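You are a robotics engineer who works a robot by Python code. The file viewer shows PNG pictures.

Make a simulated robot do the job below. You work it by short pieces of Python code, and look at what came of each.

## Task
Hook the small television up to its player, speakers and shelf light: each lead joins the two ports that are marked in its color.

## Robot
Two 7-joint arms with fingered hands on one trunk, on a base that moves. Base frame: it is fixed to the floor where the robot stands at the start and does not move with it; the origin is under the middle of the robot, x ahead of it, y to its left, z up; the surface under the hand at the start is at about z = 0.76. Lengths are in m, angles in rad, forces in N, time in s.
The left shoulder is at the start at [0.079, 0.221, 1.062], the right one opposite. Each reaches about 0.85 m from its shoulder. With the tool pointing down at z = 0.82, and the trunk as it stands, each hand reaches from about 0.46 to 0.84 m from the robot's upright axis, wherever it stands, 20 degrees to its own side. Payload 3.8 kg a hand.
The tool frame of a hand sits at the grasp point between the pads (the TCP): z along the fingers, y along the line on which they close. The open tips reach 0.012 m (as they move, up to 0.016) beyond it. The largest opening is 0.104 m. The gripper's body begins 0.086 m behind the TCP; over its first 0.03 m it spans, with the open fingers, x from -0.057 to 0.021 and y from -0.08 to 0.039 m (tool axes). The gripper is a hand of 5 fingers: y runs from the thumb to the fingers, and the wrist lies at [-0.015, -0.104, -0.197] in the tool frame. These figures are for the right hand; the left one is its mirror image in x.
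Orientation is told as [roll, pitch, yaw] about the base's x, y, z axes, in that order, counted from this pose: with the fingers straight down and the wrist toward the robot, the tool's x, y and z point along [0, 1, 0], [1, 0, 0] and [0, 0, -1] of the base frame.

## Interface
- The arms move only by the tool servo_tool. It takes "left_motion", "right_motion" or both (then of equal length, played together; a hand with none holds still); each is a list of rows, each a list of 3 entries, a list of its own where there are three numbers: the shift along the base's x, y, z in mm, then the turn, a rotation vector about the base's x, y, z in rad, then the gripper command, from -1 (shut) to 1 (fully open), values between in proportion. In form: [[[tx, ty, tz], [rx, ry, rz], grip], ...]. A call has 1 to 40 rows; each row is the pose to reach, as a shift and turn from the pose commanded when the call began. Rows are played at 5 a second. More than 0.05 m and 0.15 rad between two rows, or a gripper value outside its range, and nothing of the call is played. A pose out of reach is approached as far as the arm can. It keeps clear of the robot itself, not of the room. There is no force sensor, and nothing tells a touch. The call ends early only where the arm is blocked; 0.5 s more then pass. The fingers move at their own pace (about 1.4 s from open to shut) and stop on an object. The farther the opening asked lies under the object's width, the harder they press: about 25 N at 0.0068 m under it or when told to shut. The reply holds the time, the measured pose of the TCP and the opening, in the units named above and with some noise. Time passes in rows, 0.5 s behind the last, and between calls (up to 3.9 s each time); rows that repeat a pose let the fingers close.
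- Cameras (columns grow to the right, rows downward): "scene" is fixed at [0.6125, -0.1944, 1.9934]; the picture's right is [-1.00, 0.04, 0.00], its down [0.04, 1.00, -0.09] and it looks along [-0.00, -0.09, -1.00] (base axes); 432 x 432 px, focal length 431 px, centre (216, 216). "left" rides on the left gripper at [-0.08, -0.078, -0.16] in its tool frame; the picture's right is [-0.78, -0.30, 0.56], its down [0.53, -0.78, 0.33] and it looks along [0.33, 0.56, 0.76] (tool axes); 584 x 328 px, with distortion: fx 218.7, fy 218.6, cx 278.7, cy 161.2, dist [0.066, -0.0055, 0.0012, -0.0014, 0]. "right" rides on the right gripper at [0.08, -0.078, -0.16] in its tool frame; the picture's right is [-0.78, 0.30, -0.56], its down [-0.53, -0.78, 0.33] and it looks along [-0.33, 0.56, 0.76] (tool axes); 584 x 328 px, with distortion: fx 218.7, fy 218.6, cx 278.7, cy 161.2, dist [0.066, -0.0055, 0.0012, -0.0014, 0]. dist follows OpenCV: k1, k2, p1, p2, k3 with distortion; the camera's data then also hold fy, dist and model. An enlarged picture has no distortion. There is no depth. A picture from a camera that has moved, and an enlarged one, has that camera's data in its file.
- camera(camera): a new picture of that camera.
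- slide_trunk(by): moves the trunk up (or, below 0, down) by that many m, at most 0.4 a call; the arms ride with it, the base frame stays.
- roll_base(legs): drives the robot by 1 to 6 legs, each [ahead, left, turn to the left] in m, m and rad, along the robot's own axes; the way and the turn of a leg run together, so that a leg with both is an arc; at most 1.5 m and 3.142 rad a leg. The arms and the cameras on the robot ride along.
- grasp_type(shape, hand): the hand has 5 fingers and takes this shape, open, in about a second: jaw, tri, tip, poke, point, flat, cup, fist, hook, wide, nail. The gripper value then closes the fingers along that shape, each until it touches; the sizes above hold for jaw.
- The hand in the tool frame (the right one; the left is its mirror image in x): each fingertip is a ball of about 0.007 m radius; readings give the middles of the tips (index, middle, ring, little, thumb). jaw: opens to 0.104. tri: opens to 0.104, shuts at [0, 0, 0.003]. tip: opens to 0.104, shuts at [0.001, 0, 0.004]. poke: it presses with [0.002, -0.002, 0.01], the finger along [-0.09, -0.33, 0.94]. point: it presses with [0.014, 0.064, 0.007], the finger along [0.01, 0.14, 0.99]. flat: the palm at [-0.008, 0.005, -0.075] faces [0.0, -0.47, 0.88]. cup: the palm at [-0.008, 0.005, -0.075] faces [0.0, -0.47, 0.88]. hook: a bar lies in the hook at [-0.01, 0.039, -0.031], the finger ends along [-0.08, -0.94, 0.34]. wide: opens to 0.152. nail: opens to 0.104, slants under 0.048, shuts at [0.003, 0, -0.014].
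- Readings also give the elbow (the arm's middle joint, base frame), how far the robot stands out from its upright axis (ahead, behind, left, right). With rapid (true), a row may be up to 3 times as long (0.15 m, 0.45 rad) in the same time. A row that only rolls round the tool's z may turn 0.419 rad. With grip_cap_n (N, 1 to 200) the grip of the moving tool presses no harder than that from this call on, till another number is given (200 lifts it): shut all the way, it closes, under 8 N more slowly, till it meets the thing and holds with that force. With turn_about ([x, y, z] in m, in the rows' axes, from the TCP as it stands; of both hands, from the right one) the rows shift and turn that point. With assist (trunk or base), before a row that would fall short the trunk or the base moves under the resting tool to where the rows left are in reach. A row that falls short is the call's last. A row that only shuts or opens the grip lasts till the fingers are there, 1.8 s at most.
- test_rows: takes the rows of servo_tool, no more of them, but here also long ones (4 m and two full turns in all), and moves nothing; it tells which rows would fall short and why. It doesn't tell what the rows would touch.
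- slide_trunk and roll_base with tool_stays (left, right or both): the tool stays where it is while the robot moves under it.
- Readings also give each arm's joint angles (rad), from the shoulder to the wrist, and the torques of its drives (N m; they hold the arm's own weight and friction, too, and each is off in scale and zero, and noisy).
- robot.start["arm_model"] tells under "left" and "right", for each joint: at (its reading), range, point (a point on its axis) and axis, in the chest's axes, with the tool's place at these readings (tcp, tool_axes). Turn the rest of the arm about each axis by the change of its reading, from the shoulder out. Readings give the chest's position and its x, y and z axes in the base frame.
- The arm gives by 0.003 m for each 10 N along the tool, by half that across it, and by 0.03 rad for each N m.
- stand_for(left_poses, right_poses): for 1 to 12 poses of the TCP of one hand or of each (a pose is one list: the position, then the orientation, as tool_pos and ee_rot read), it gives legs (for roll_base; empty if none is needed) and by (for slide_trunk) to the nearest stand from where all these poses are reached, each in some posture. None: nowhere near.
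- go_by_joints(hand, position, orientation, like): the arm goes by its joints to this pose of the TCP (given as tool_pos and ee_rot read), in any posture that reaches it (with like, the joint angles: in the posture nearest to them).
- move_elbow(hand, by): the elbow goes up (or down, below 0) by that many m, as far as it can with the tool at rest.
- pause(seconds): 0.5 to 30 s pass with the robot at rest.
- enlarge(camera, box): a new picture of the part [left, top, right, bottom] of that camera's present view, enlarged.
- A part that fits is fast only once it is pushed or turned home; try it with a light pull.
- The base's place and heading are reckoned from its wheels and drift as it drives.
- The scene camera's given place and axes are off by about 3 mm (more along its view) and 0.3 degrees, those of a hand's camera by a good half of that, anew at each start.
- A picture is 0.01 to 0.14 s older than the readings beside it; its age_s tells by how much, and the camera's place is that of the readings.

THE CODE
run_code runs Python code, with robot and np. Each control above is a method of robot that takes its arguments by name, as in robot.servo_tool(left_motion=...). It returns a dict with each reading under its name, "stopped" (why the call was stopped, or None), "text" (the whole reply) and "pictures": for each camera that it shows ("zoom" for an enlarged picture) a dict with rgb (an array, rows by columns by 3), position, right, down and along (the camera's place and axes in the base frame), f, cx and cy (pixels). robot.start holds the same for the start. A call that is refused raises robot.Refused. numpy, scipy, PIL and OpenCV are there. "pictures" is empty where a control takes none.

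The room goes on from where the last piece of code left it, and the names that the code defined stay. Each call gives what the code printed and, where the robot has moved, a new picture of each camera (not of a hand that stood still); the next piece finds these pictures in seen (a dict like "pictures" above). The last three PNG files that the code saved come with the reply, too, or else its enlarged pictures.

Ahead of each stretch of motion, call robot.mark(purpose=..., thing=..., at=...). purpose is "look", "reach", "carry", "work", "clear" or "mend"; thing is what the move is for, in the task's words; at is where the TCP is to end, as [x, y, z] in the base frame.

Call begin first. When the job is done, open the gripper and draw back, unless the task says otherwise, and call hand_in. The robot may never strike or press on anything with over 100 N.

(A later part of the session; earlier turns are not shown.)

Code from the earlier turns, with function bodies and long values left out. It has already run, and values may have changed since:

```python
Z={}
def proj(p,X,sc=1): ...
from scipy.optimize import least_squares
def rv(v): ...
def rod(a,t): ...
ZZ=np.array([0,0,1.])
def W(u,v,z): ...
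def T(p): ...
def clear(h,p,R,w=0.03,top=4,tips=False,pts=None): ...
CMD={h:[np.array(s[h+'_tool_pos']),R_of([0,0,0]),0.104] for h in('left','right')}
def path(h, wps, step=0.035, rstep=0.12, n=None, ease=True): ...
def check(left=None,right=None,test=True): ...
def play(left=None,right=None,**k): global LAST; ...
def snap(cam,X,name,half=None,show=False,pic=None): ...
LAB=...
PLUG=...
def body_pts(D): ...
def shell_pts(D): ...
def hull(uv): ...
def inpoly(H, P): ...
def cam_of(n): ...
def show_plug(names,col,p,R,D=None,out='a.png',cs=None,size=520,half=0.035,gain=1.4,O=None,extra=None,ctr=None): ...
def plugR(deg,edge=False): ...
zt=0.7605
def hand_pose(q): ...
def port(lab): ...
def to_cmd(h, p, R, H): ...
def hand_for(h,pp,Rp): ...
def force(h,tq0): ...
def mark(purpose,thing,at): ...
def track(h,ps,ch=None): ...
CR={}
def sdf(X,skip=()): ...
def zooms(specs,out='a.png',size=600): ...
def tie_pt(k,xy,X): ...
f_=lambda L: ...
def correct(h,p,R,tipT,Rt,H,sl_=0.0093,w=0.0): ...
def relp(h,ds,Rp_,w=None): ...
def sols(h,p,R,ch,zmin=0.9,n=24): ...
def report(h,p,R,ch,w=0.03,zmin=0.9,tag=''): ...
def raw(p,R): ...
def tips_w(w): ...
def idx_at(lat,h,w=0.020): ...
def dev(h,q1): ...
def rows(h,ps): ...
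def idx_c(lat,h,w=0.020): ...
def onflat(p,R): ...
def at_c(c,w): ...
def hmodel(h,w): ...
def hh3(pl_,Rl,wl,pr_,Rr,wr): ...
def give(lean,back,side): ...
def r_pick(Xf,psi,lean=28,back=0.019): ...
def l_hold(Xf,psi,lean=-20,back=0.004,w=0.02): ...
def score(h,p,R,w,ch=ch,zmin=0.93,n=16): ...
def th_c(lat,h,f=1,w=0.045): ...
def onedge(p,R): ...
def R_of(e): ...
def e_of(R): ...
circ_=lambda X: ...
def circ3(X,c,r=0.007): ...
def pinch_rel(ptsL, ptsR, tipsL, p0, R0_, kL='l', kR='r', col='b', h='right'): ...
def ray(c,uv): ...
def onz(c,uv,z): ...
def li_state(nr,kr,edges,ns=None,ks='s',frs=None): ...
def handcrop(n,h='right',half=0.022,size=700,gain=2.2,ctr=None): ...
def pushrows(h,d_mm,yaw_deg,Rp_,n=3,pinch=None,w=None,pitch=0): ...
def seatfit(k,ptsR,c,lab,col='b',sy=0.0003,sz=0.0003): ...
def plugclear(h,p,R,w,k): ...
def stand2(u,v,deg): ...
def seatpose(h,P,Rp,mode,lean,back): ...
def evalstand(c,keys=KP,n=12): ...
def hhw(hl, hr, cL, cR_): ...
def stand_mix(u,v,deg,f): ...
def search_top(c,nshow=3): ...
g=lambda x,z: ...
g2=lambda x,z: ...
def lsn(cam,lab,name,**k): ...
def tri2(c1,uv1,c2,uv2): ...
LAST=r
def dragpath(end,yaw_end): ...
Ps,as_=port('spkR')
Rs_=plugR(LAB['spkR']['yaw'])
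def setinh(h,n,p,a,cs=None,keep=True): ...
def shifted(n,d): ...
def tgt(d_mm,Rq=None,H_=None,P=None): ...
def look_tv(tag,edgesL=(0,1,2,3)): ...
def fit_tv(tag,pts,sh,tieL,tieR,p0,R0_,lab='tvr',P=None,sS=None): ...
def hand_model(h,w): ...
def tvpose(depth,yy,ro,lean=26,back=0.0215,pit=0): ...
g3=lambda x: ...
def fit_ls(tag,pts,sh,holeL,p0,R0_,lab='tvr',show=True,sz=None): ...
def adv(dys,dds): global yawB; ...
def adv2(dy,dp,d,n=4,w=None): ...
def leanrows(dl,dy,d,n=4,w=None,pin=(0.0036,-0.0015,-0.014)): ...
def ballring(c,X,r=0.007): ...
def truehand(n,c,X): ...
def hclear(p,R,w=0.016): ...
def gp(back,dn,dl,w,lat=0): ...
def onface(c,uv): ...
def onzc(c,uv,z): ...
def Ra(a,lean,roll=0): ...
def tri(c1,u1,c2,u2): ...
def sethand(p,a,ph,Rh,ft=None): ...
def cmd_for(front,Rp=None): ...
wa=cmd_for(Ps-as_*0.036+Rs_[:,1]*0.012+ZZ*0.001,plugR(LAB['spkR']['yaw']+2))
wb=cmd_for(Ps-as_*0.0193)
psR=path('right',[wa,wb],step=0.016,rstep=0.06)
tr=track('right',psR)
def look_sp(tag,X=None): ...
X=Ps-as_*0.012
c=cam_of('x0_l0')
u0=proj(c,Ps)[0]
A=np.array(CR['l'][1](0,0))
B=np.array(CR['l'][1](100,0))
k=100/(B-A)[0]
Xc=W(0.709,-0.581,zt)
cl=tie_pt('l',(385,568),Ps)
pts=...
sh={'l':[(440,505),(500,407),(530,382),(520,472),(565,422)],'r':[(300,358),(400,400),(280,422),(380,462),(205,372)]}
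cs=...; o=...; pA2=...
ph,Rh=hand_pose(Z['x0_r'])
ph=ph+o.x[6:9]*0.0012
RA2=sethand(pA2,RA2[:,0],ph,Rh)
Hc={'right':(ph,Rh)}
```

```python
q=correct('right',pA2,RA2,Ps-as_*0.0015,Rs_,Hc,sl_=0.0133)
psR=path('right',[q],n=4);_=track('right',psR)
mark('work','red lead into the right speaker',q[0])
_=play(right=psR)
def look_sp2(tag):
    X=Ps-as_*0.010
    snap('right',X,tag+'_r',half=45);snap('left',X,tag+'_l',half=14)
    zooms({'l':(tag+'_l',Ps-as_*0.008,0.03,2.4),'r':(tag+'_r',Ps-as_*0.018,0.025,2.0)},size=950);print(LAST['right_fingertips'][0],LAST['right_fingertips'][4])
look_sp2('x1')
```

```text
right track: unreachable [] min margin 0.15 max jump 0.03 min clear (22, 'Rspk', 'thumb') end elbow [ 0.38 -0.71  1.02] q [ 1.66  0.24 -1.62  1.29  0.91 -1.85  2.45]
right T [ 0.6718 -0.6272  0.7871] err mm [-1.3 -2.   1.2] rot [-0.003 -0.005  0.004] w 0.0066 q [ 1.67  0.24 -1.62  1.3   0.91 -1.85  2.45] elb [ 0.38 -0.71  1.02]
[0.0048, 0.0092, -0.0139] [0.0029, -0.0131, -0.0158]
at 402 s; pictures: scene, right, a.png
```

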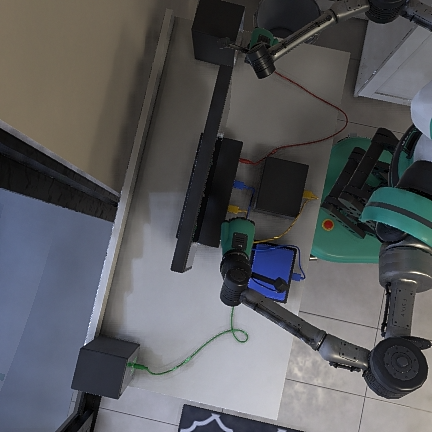

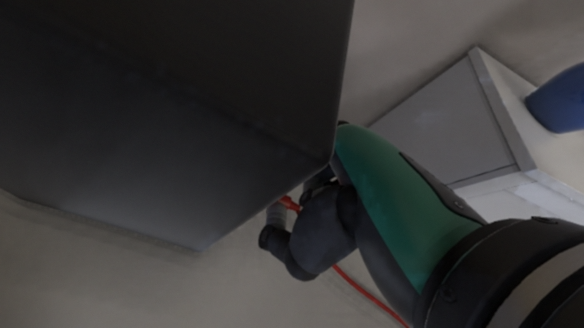

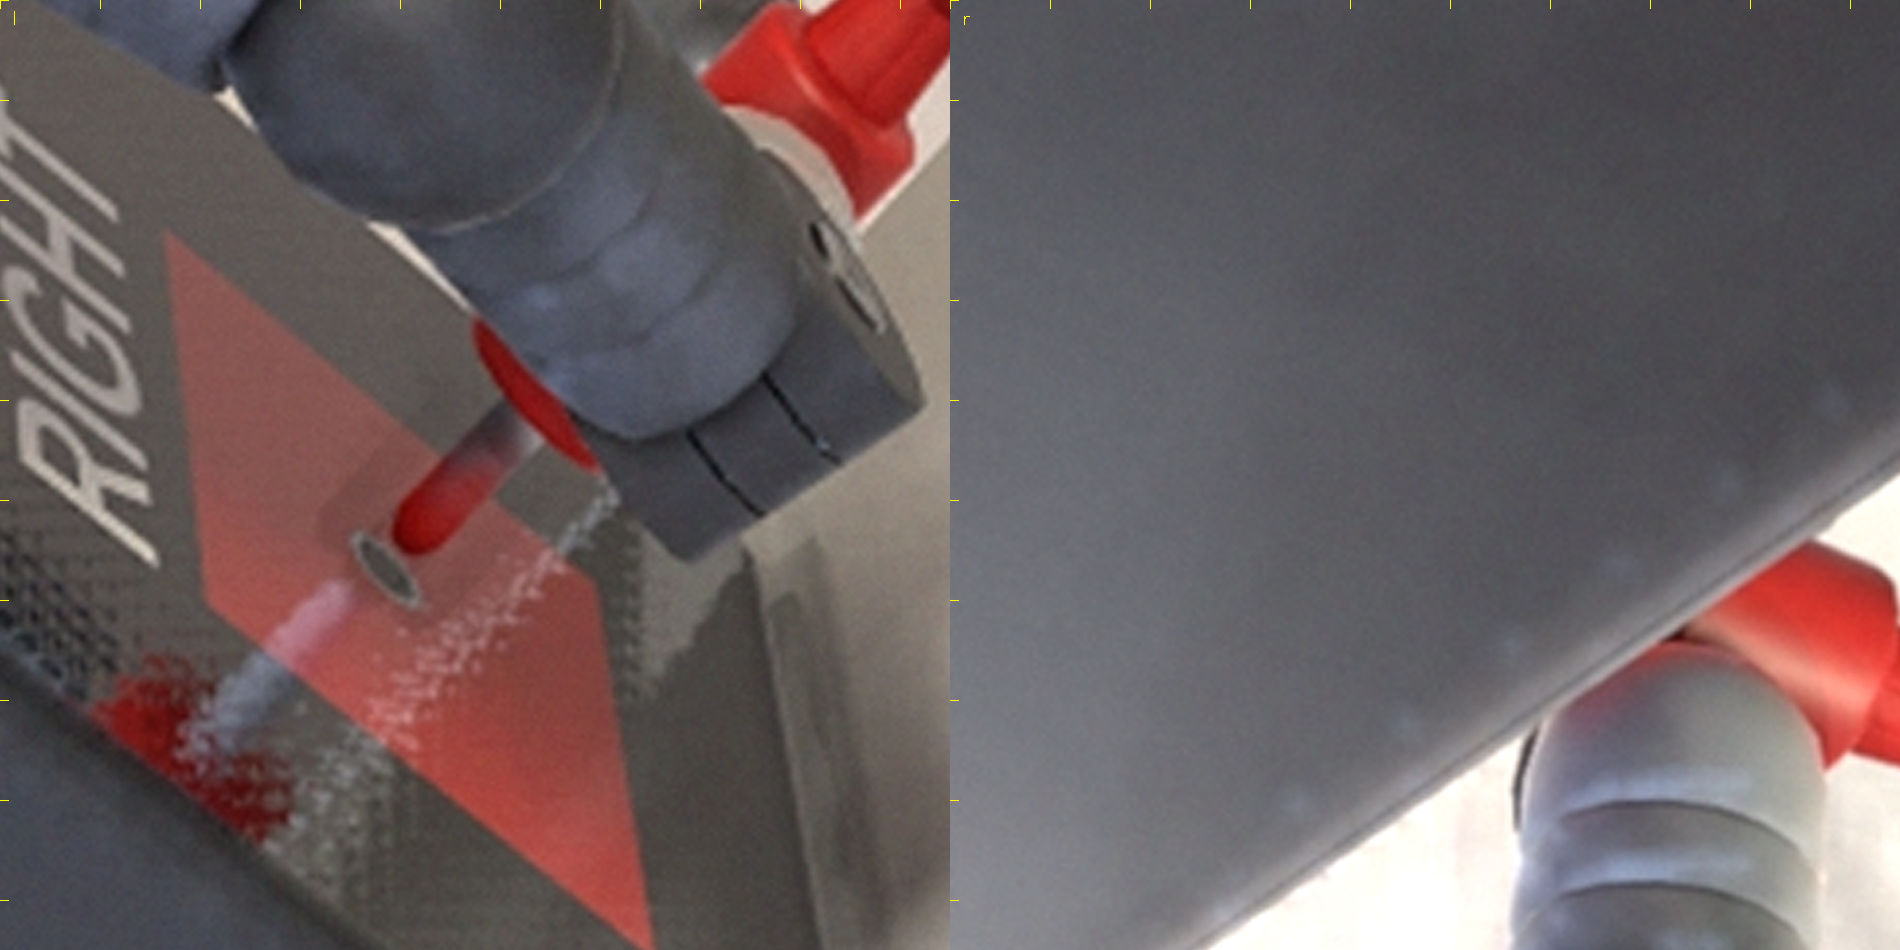

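```python
p,R=hand_for('right',Ps,Rs_);print(f_(clear('right',p,R,0.012,5)))
A_,nm_=hand_model('right',0.01);Xh=A_[:,:3]@R.T+p;d_=sdf(Xh)['Rspk']-A_[:,3];print({n:round(1000*min(d_[i] for i in range(len(nm_)) if nm_[i]==n)) for n in set(nm_)})
tq3=np.array(LAST['right_joint torques']);p3,R3,_w=CMD['right']
ps=relp('right',[(1,-0.25,-0.4),(2.5,-0.3,-0.4),(4.5,-0.3,-0.4),(6.5,-0.3,-0.4),(8,-0.3,-0.4)],Rs_)
mark('work','red lead into the right speaker',ps[-1][0])
_=play(right=ps)
print(force('right',tq3))
look_sp2('x2')
```

```text
7:Rspk/thumb 33:table/thumb 42:screen/wrist 169:tvbase/wrist 186:rim/cam
{'index': 17, 'itip': 16, 'little': 59, 'wrist': 20, 'ring': 47, 'thumb': 7, 'palm': 14, 'ttip': 14, 'mid': 31, 'cam': 29}
right T [ 0.6791 -0.6275  0.7871] err mm [-1.9 -1.4  1.6] rot [-0.003 -0.005  0.004] w 0.0063 q [ 1.67  0.22 -1.62  1.26  0.91 -1.84  2.43] elb [ 0.39 -0.71  1.02]
(array([ 2.8, -1. , -0.1]), array([ 0.86,  0.33,  0.04, -0.61, -0.48,  0.33,  0.16]))
[0.0037, 0.0089, -0.0133] [0.0036, -0.0127, -0.0157]
at 403 s; pictures: scene, right, a.png
```

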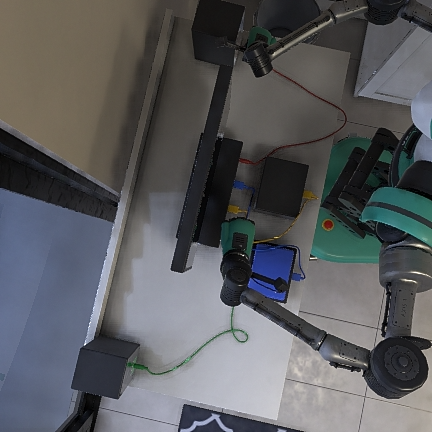

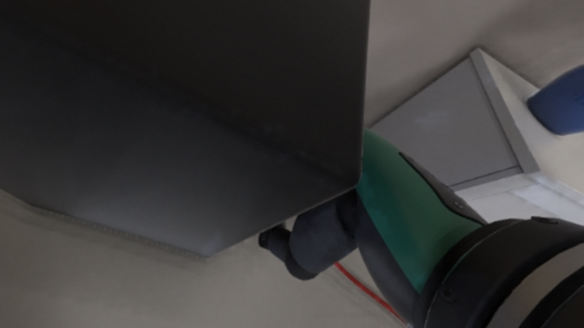

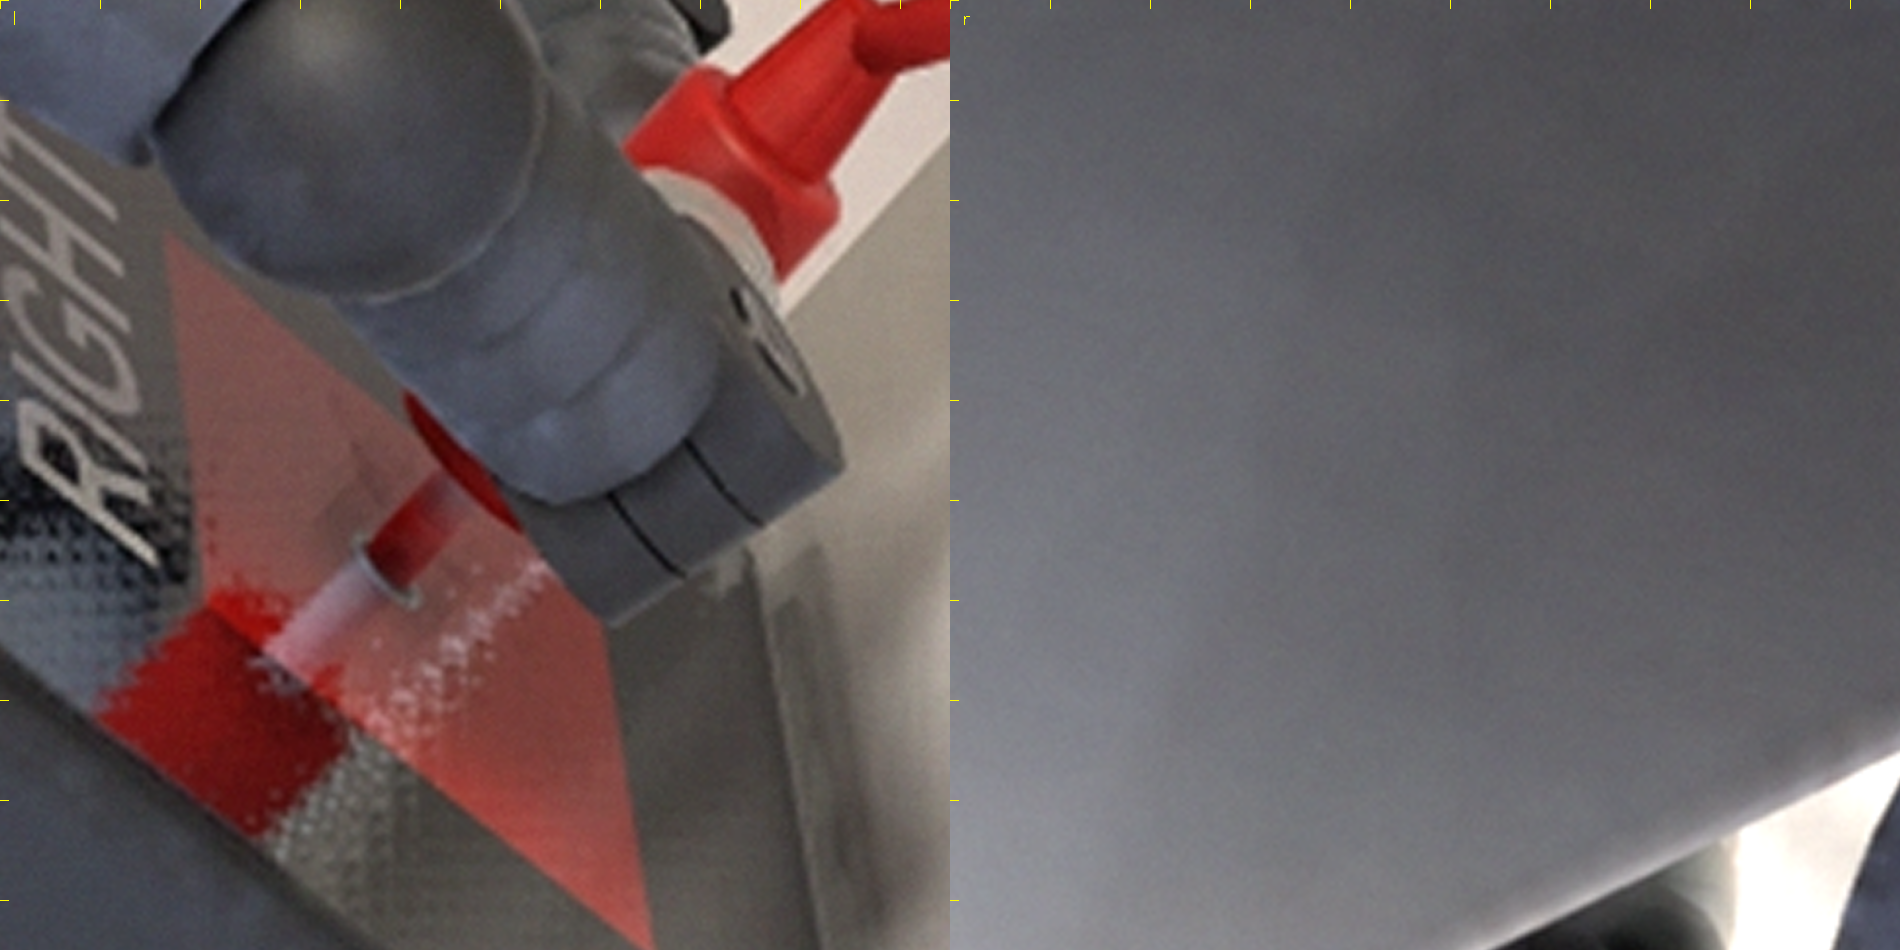

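```python
ps=relp('right',[(2,0,-0.1),(4.5,0,-0.1),(7,0,-0.1),(9,0,-0.1),(10.5,0,-0.1),(12,0,-0.1)],Rs_)
mark('work','red lead into the right speaker',ps[-1][0])
_=play(right=ps)
print(force('right',tq3))
def look_sp3(tag):
    snap('left',Ps-as_*0.010,tag+'_l',half=14);snap('scene',Ps,tag+'_s',half=30)
    zooms({'l':(tag+'_l',Ps-as_*0.008,0.03,2.4),'s':(tag+'_s',Ps,0.085,1.8)},size=950);print(LAST['right_fingertips'][0],LAST['right_fingertips'][4])
look_sp3('x3')
```

```text
right T [ 0.6878 -0.6276  0.7863] err mm [-5.2 -0.8  0.9] rot [-0.003 -0.005  0.005] w 0.0055 q [ 1.67  0.19 -1.62  1.19  0.9  -1.82  2.4 ] elb [ 0.39 -0.7   1.02]
(array([ 8.7, -1.1, -0.7]), array([ 2.19, -0.4 ,  0.29, -1.66, -1.13,  1.12,  0.21]))
[0.0037, 0.0089, -0.0133] [0.0036, -0.0127, -0.0157]
at 405 s; pictures: scene, right, a.png
```

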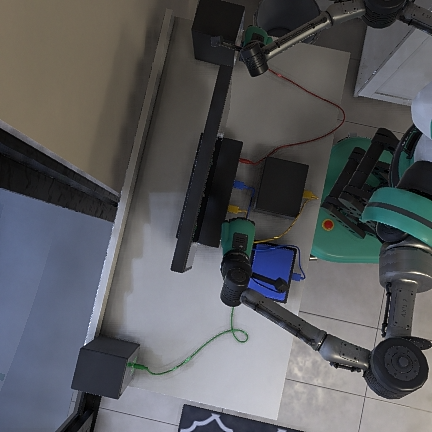

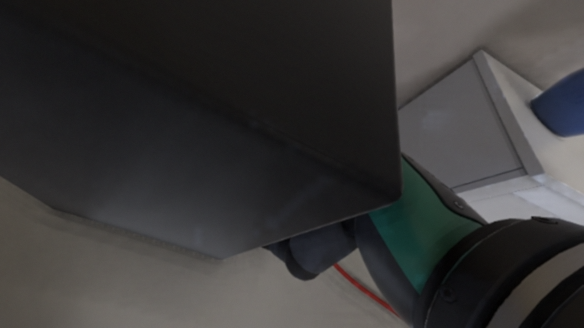

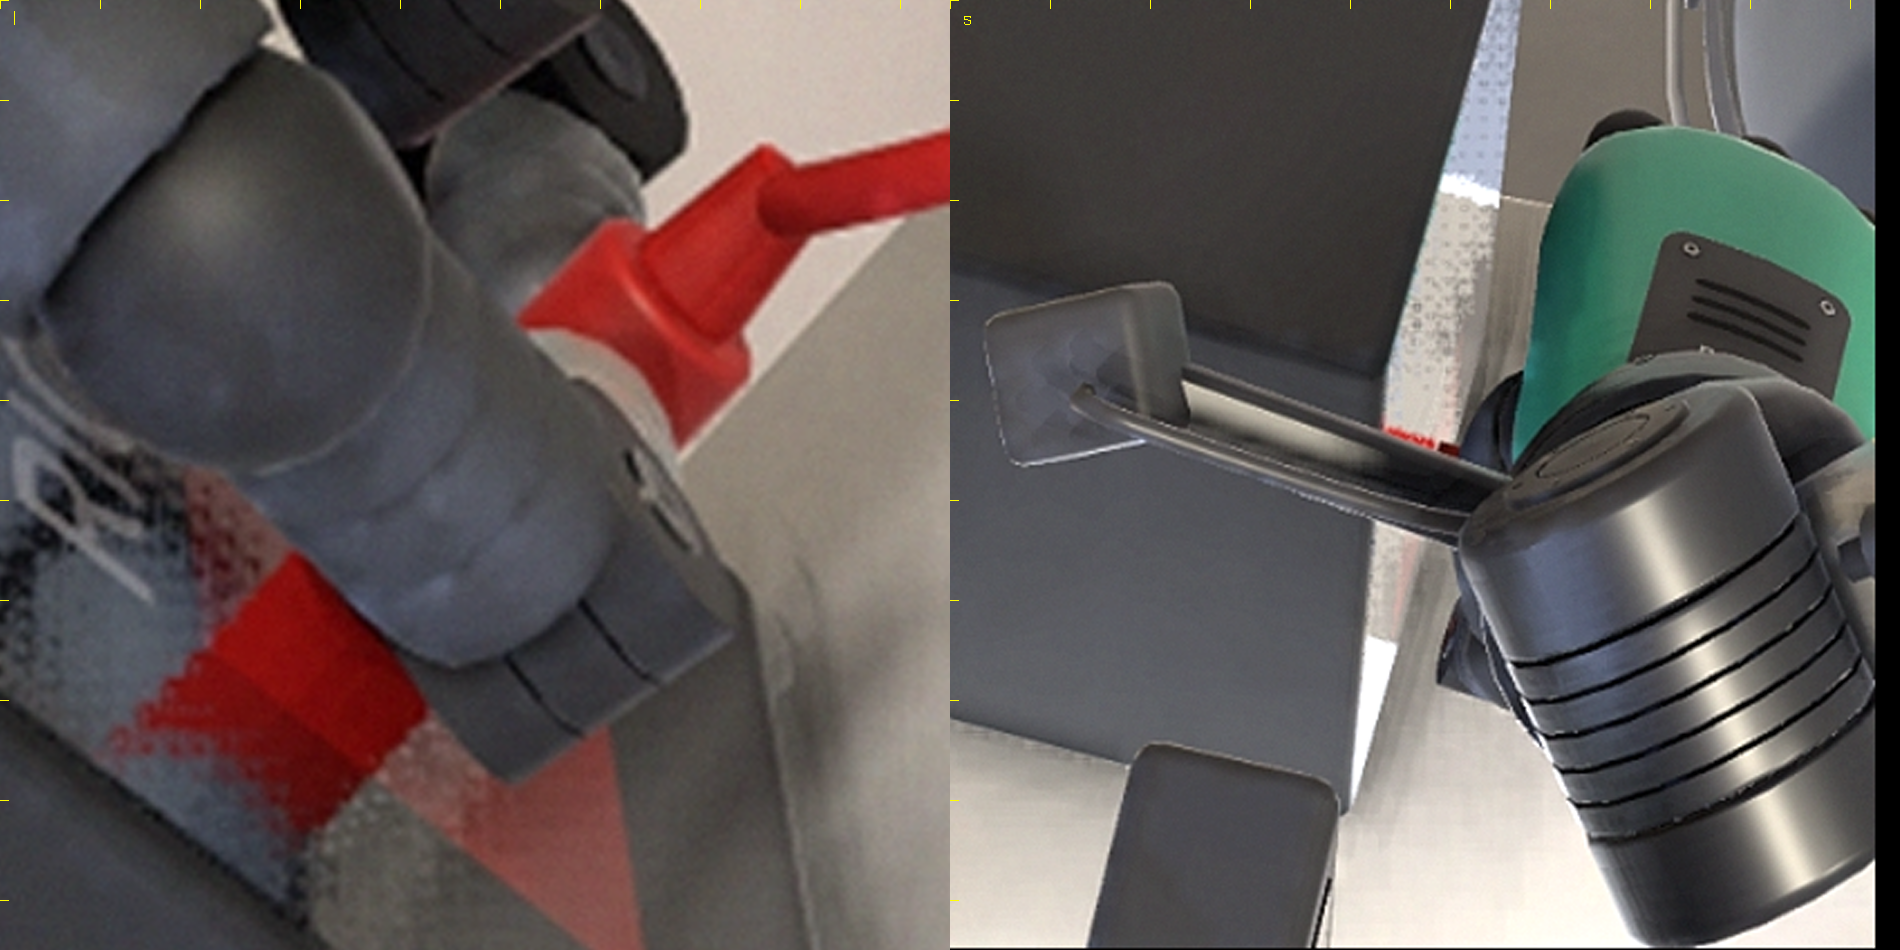

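```python
snap('left',Ps-as_*0.012,'x3_l2',half=14);snap('scene',Ps-as_*0.003,'x3_s2',half=7)
zooms({'l':('x3_l2',Ps-as_*0.010,0.036,2.4),'s':('x3_s2',Ps-as_*0.003,0.016,1.8)},size=950)
```

```text
at 405 s; pictures: a.png
```

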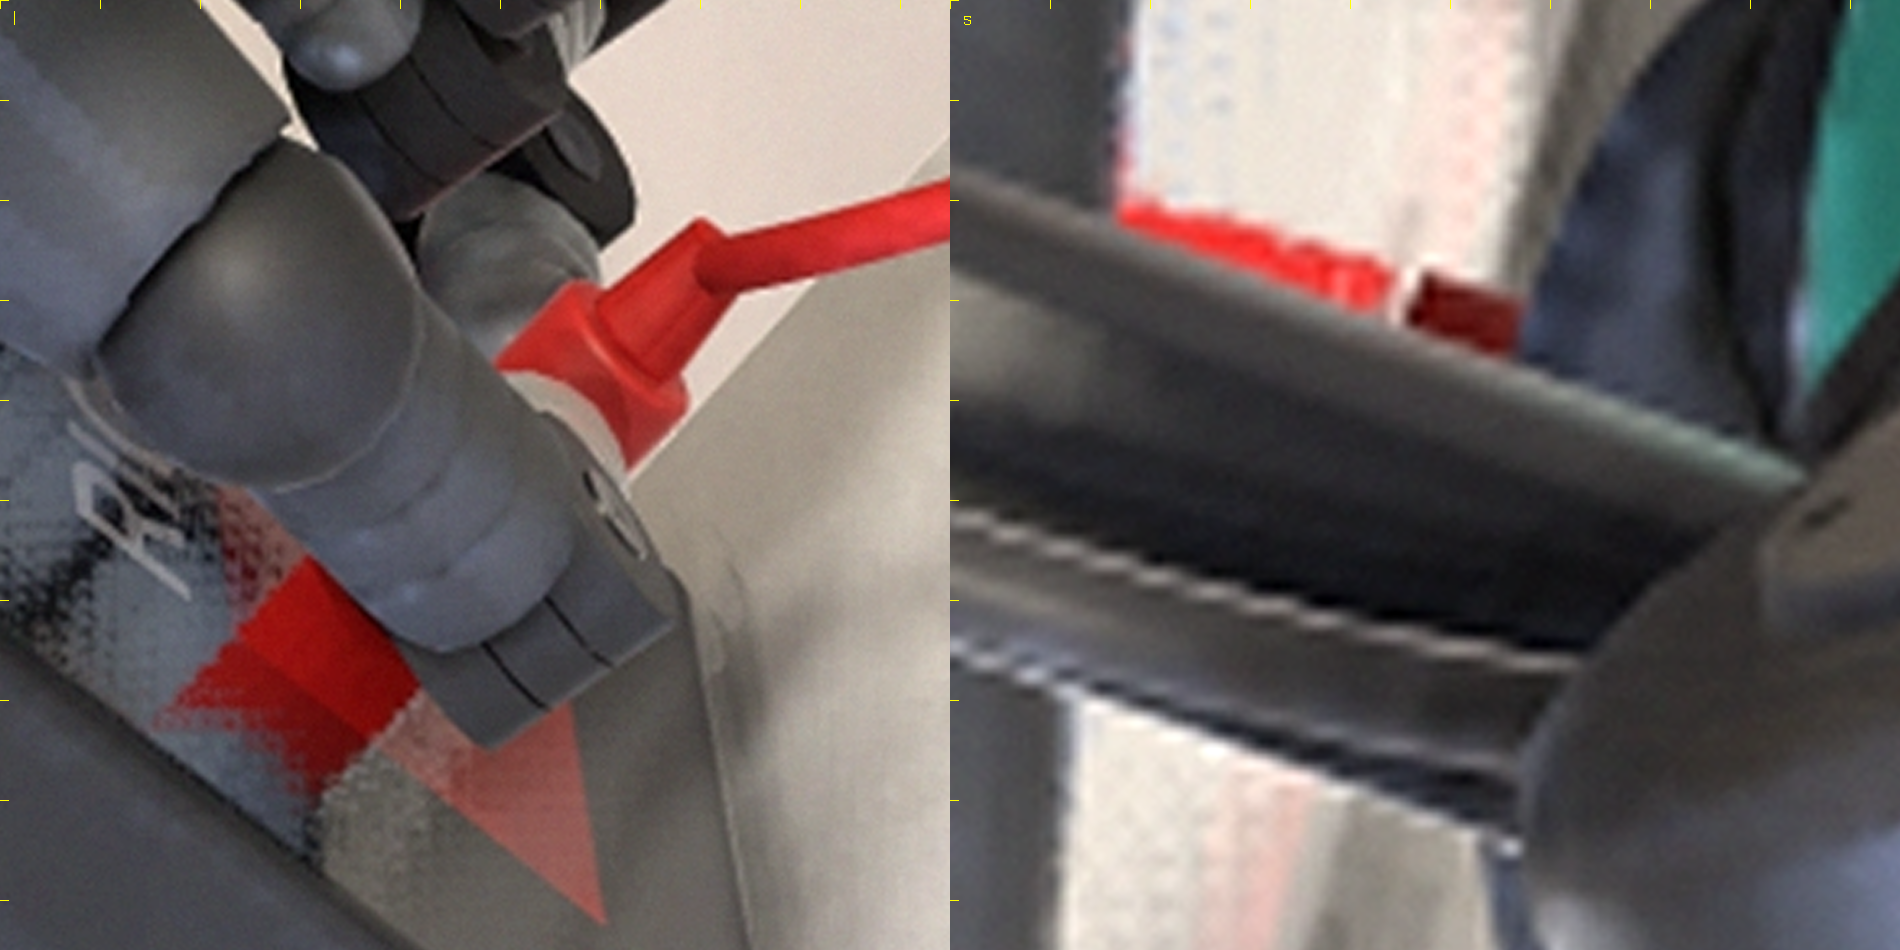

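```python
ps=relp('right',[(1,0,0),(2,0,0)],Rs_)
mark('work','red lead into the right speaker',ps[-1][0])
_=play(right=ps)
print(force('right',tq3))
snap('left',Ps-as_*0.012,'x4_l2',half=14);snap('scene',Ps-as_*0.003,'x4_s2',half=7);snap('scene',Ps,'x4_s',half=30)
zooms({'l':('x4_l2',Ps-as_*0.010,0.036,2.4),'s':('x4_s2',Ps-as_*0.003,0.016,1.8)},size=950)
Xk=Ps+Rs_[:,1]*0.05
zooms({'a':('w0_sp',Xk,0.03,1.8),'b':('x3_s',Xk,0.03,1.8),'c':('x4_s',Xk,0.03,1.8)},size=600,out='b.png')
zooms({'l':('x4_l2',Ps-as_*0.010,0.036,2.4),'s':('x4_s2',Ps-as_*0.003,0.016,1.8)},size=950)
```

```text
right T [ 0.6893 -0.6287  0.7862] err mm [-5.7 -1.8  0.8] rot [-0.003 -0.005  0.005] w 0.0055 q [ 1.67  0.18 -1.62  1.18  0.9  -1.81  2.4 ] elb [ 0.39 -0.7   1.02]
(array([11. , -2. , -1.1]), array([ 2.53,  0.35,  0.64, -1.78, -1.64,  1.56,  0.32]))
at 406 s; pictures: scene, b.png, a.png
```

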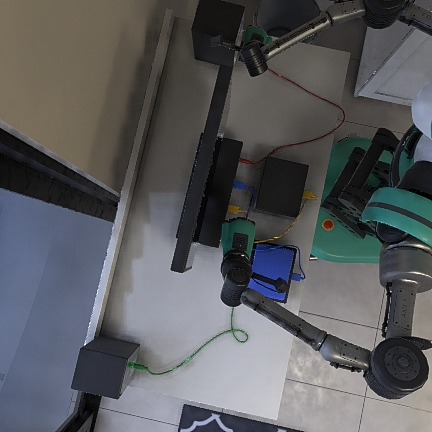

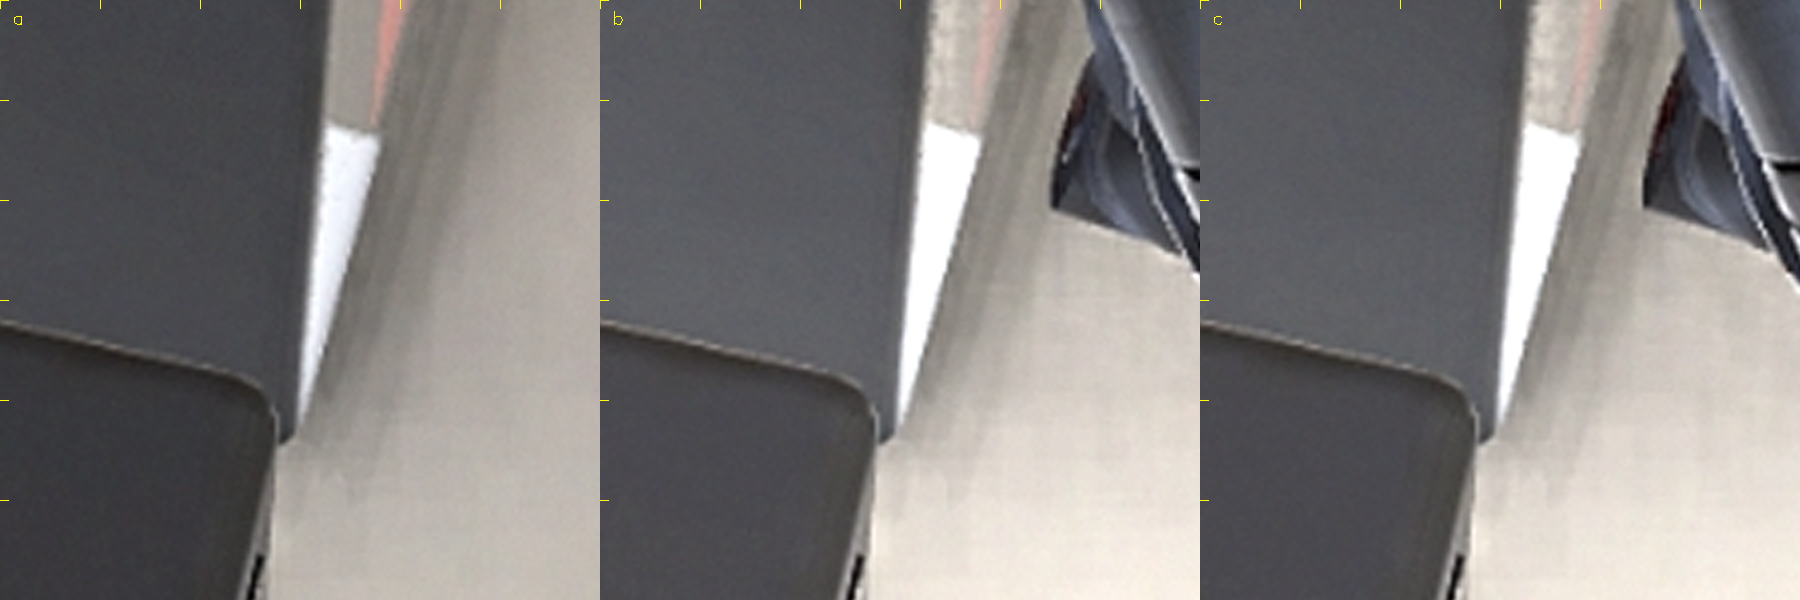

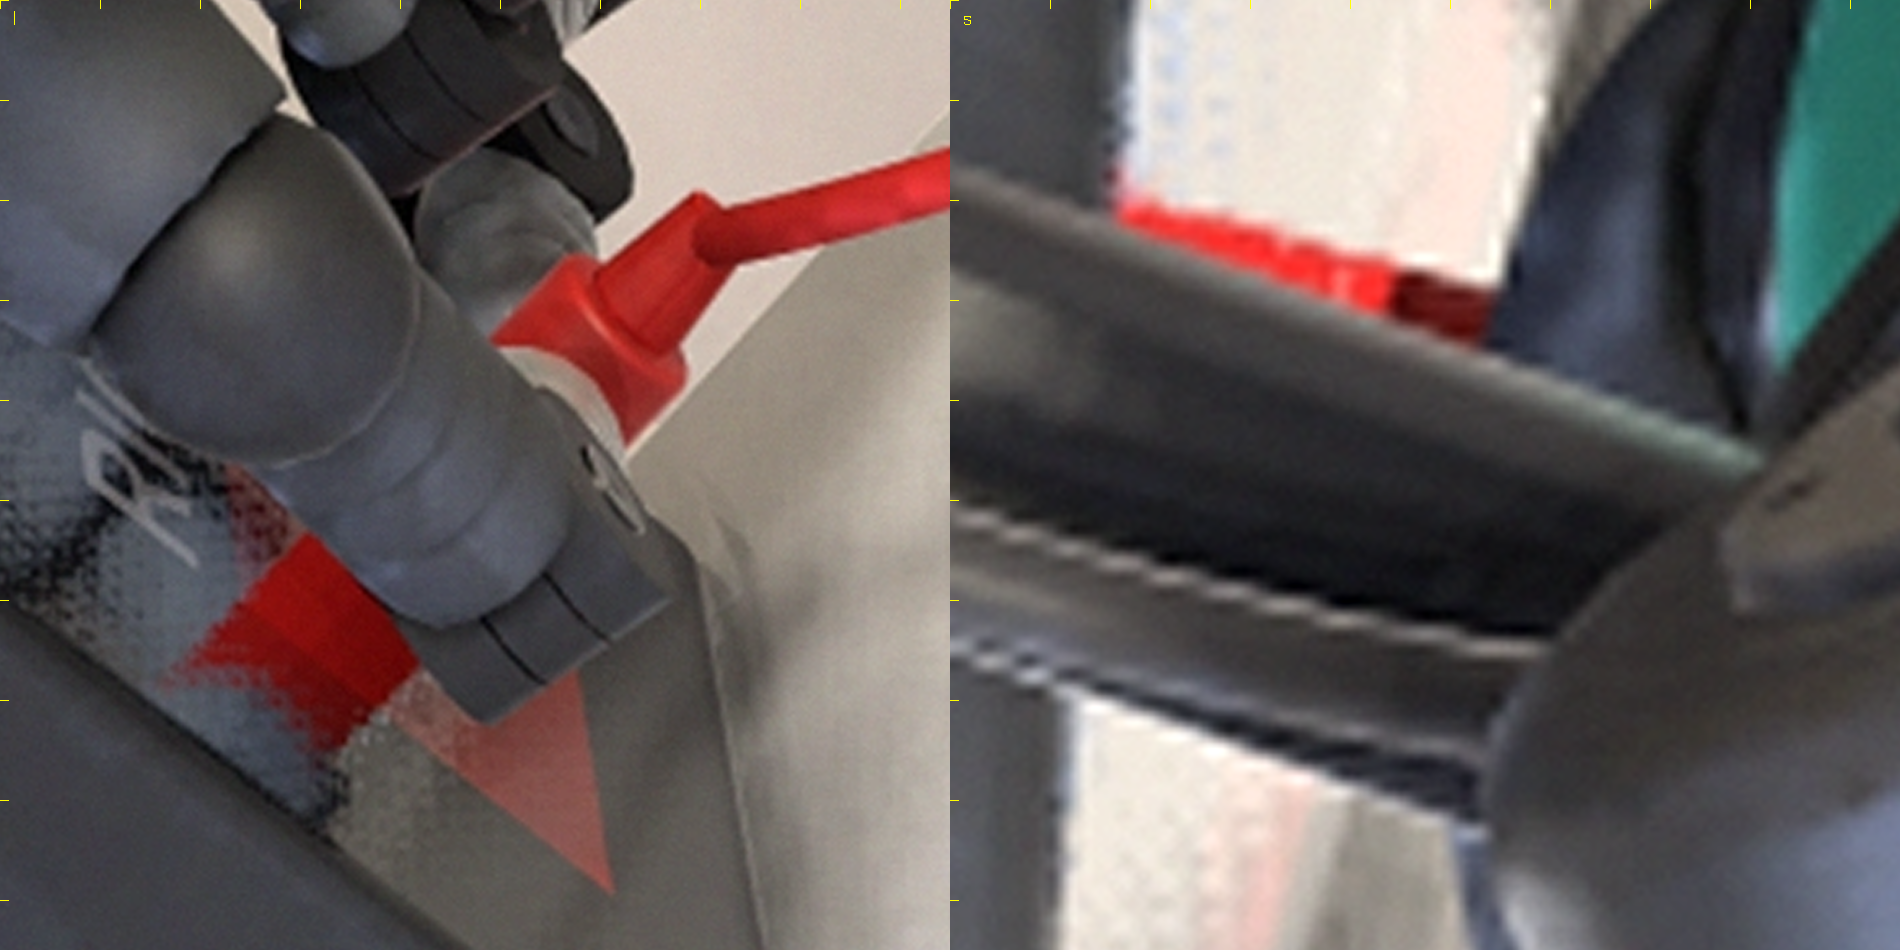

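```python
ps=relp('right',[(0.8,0,0),(1.5,0,0)],Rs_)
mark('work','red lead into the right speaker',ps[-1][0])
_=play(right=ps)
print(force('right',tq3))
snap('left',Ps-as_*0.012,'x5_l2',half=14);snap('scene',Ps-as_*0.003,'x5_s2',half=7);snap('scene',Ps,'x5_s',half=30)
zooms({'a':('x3_s2',Ps-as_*0.001-Rs_[:,1]*0.006,0.008,1.8),'b':('x4_s2',Ps-as_*0.001-Rs_[:,1]*0.006,0.008,1.8),'c':('x5_s2',Ps-as_*0.001-Rs_[:,1]*0.006,0.008,1.8)},size=600,out='a.png')
zooms({'a':('w0_sp',Xk,0.03,1.8),'b':('x4_s',Xk,0.03,1.8),'c':('x5_s',Xk,0.03,1.8)},size=600,out='b.png')
```

```text
right T [ 0.6911 -0.6278  0.7873] err mm [-5.4 -0.8  1.9] rot [-0.003 -0.007  0.004] w 0.0055 q [ 1.66  0.18 -1.62  1.17  0.9  -1.81  2.4 ] elb [ 0.39 -0.7   1.02]
(array([13.2, -1.2, -0.4]), array([ 3.57, -0.55,  0.88, -1.91, -1.73,  1.96,  0.32]))
at 406 s; pictures: scene, a.png, b.png
```

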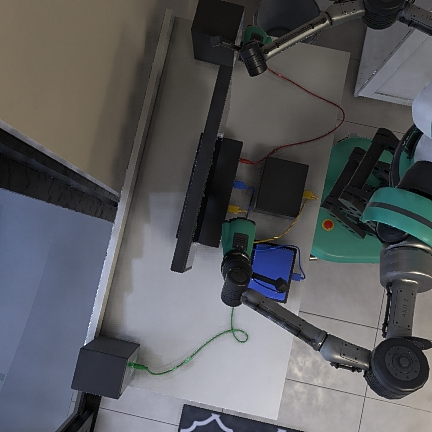

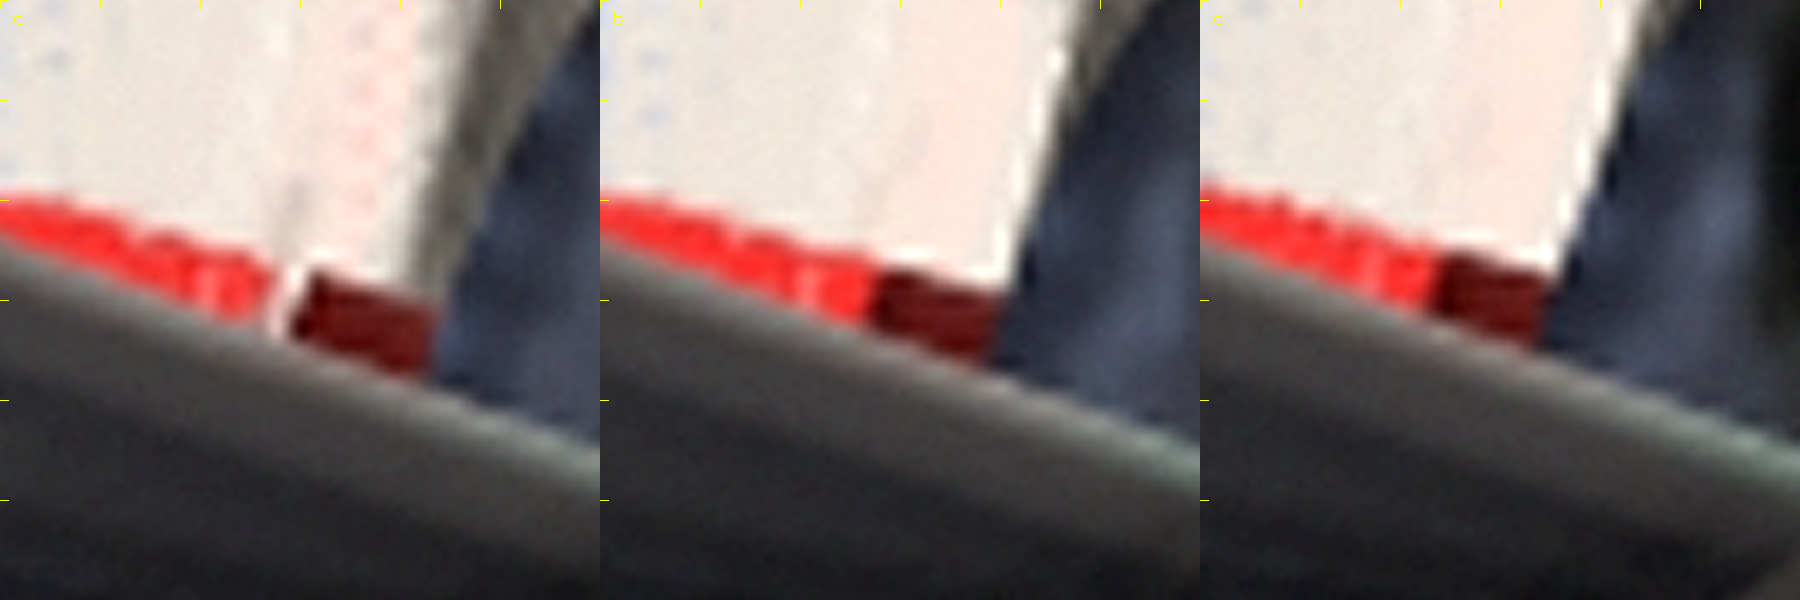

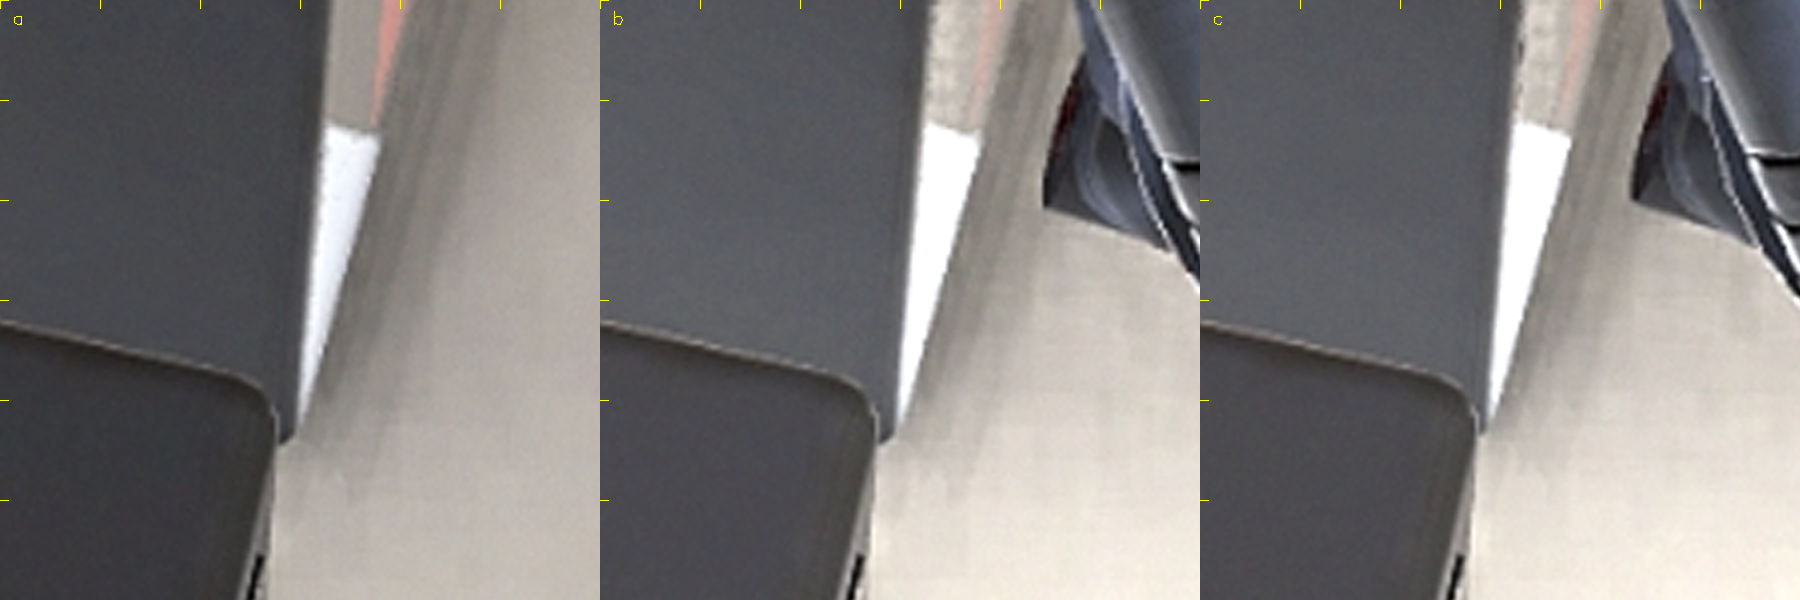

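```python
ps=relp('right',[(-2.5,0,0),(-5,0,0),(-7,0,0),(-8,0,0)],Rs_)
mark('work','red lead at the right speaker, light pull',ps[-1][0])
_=play(right=ps)
print(force('right',tq3),LAST['right_fingertips'][0],LAST['right_fingertips'][4])
snap('left',Ps-as_*0.012,'x6_l2',half=14);snap('scene',Ps-as_*0.003,'x6_s2',half=7);snap('scene',Ps,'x6_s',half=30)
zooms({'a':('x5_s2',Ps-as_*0.001-Rs_[:,1]*0.006,0.008,1.8),'b':('x6_s2',Ps-as_*0.001-Rs_[:,1]*0.006,0.008,1.8),'l':('x6_l2',Ps-as_*0.010,0.036,2.4)},size=600,out='a.png')
```

```text
right T [ 0.6895 -0.629   0.7865] err mm [ 0.9 -2.5  1.1] rot [ 0.004 -0.004 -0.   ] w 0.0057 q [ 1.68  0.19 -1.63  1.19  0.93 -1.81  2.41] elb [ 0.39 -0.7   1.02]
(array([-1.8, -0.5, -1.7]), array([-1.35, -0.01, -0.86, -0.65,  0.41, -0.62, -0.02])) [0.0037, 0.0077, -0.0136] [0.0042, -0.0122, -0.0163]
at 407 s; pictures: scene, a.png
```

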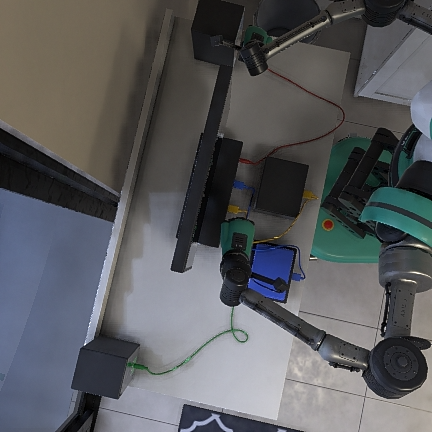

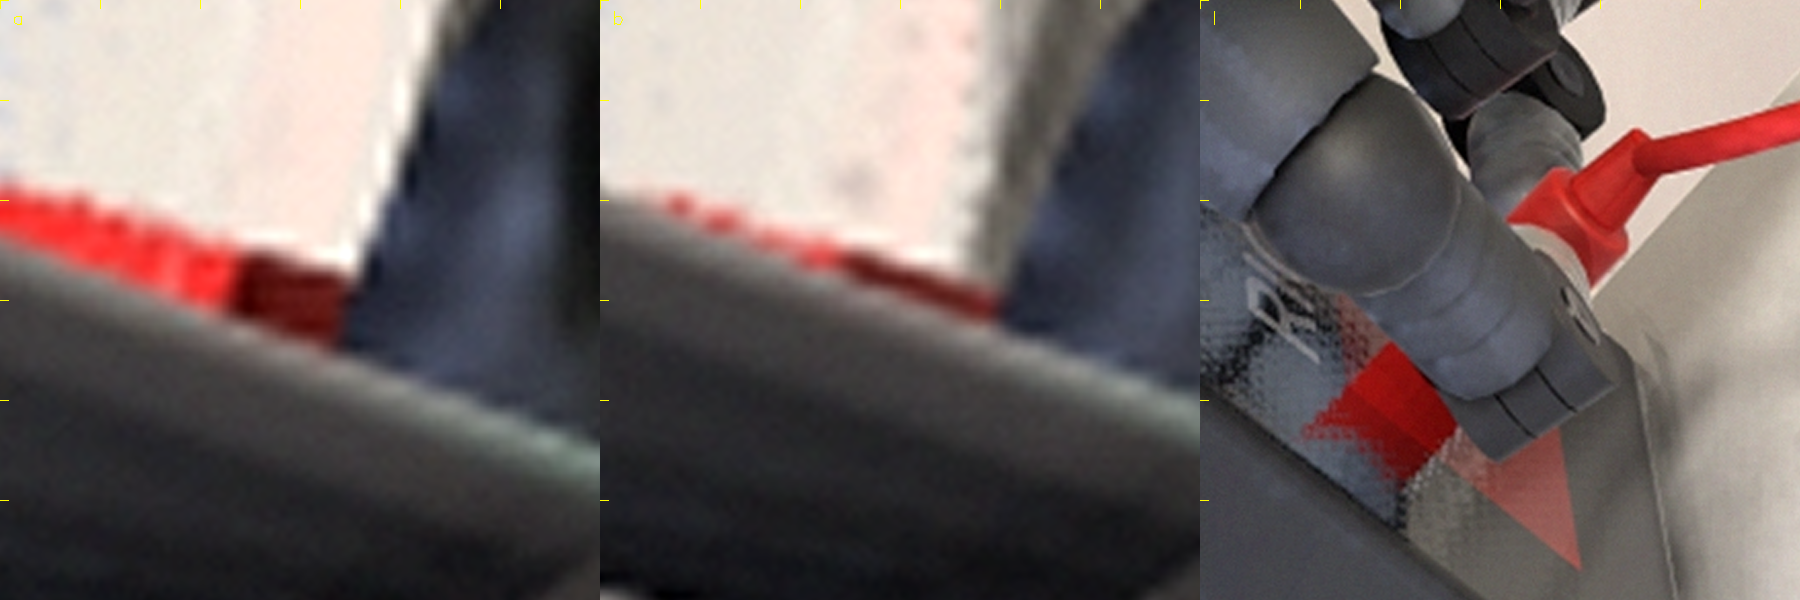

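```python
n0=relp('right',[(2.2,-0.5,0)],Rs_)[0];n1=(n0[0],n0[1],0.024)
save=list(CMD['right']);CMD['right']=list(n1)
ra=(n1[0]+Rs_@np.array([-0.004,0,0.022]),n1[1],0.026)
rb=(n1[0]+Rs_@np.array([-0.035,0.005,0.065]),rod(ZZ,np.radians(8))@n1[1],0.05)
rc=(W(0.55,-0.58,0.93),rod(ZZ,np.radians(40))@n1[1],0.10)
pl0,Rl0,wl0=CMD['left']
lc=(W(0.50,-0.04,0.97),rod(ZZ,np.radians(20))@Rl0,0.10)
pr_=path('right',[ra,rb,rc],step=0.018,rstep=0.09);pl_=path('left',[lc],n=len(pr_));CMD['right']=save
pr_=[n0,n1]+pr_;pl_=[tuple(CMD['left'])]*2+pl_
print(len(pr_));t1=track('right',pr_);t2=track('left',pl_);print([x[2] for x in t1]);print([x[2] for x in t2][-3:])
check(left=pl_,right=pr_)
```

```text
17
right track: unreachable [] min margin 0.21 max jump 0.09 min clear (4, 'Rspk', 'thumb') end elbow [ 0.27 -0.77  1.23] q [ 2.56  0.54 -2.09  2.16  1.42 -1.41  2.27]
left track: unreachable [] min margin 0.19 max jump 0.14 min clear (44, 'screen', 'little') end elbow [0.15 0.11 1.04] q [ 1.96  2.38 -1.32  2.25  2.28 -1.43 -0.98]
[(4, 'Rspk', 'thumb'), (4, 'Rspk', 'thumb'), (5, 'Rspk', 'thumb'), (8, 'Rspk', 'thumb'), (14, 'Rspk', 'thumb'), (24, 'Rspk', 'thumb'), (35, 'Rspk', 'thumb'), (47, 'Rspk', 'index'), (54, 'Rspk', 'index'), (60, 'Rspk', 'index'), (67, 'Rspk', 'index'), (73, 'Rspk', 'index'), (81, 'Rspk', 'index'), (88, 'Rspk', 'index'), (95, 'Rspk', 'index'), (102, 'Rspk', 'index'), (109, 'Rspk', 'index')]
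[(89, 'lens', 'ttip'), (92, 'lens', 'ttip'), (95, 'lens', 'ttip')]
left 17 rows; min clear ((44, 'screen', 'little'), 0)
right 17 rows; min clear ((4, 'Rspk', 'thumb'), 0)
hands apart 337
every row is in reach
left fingertips at the last pose, as now bent (base frame): [[0.477, -0.177, 0.967], [0.48, -0.155, 1.017], [0.494, -0.15, 1.026], [0.505, -0.147, 1.033], [0.475, -0.15, 0.966]]
right fingertips at the last pose, as now bent (base frame): [[0.395, -0.708, 0.945], [0.374, -0.704, 0.986], [0.356, -0.708, 0.99], [0.343, -0.71, 0.994], [0.389, -0.689, 0.947]]
at 407 s; pictures: scene
```

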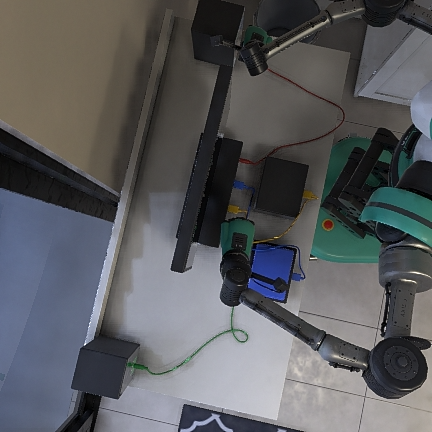

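```python
print({k:(T(v['c']),round(float(v['yaw']),1),v['col']) for k,v in LAB.items()})
sp={}
for k in LAB:
    P,a=port(k)
    try:
        snap('scene',P-a*0.012,'y0_'+k,half=14);sp[k]=('y0_'+k,P-a*0.012,0.033,1.8)
    except Exception as e: print(k,e)
ks=list(sp);print(ks)
zooms({k:sp[k] for k in ks[:4]},size=700,out='a.png');zooms({k:sp[k] for k in ks[4:8]},size=700,out='b.png')
```

```text
{'spkL': (array([0.8021, 0.3046, 0.7974]), -0.5, 'g'), 'tvg': (array([ 0.6427, -0.0965,  0.7971]), -1.3, 'g'), 'tvy': (array([ 0.6411, -0.1666,  0.7971]), -1.3, 'y'), 'tvb': (array([ 0.6395, -0.2366,  0.7971]), -1.3, 'b'), 'tvr': (array([ 0.6379, -0.3066,  0.7971]), -1.3, 'r'), 'pl': (array([ 0.4456, -0.2498,  0.7969]), -0.7, 'y'), 'li': (array([ 0.4365, -0.0186,  0.7967]), -0.6, 'b'), 'spkR': (array([ 0.7076, -0.6282,  0.797 ]), -3.5, 'r')}
['spkL', 'tvg', 'tvy', 'tvb', 'tvr', 'pl', 'li', 'spkR']
at 407 s; pictures: a.png, b.png
```

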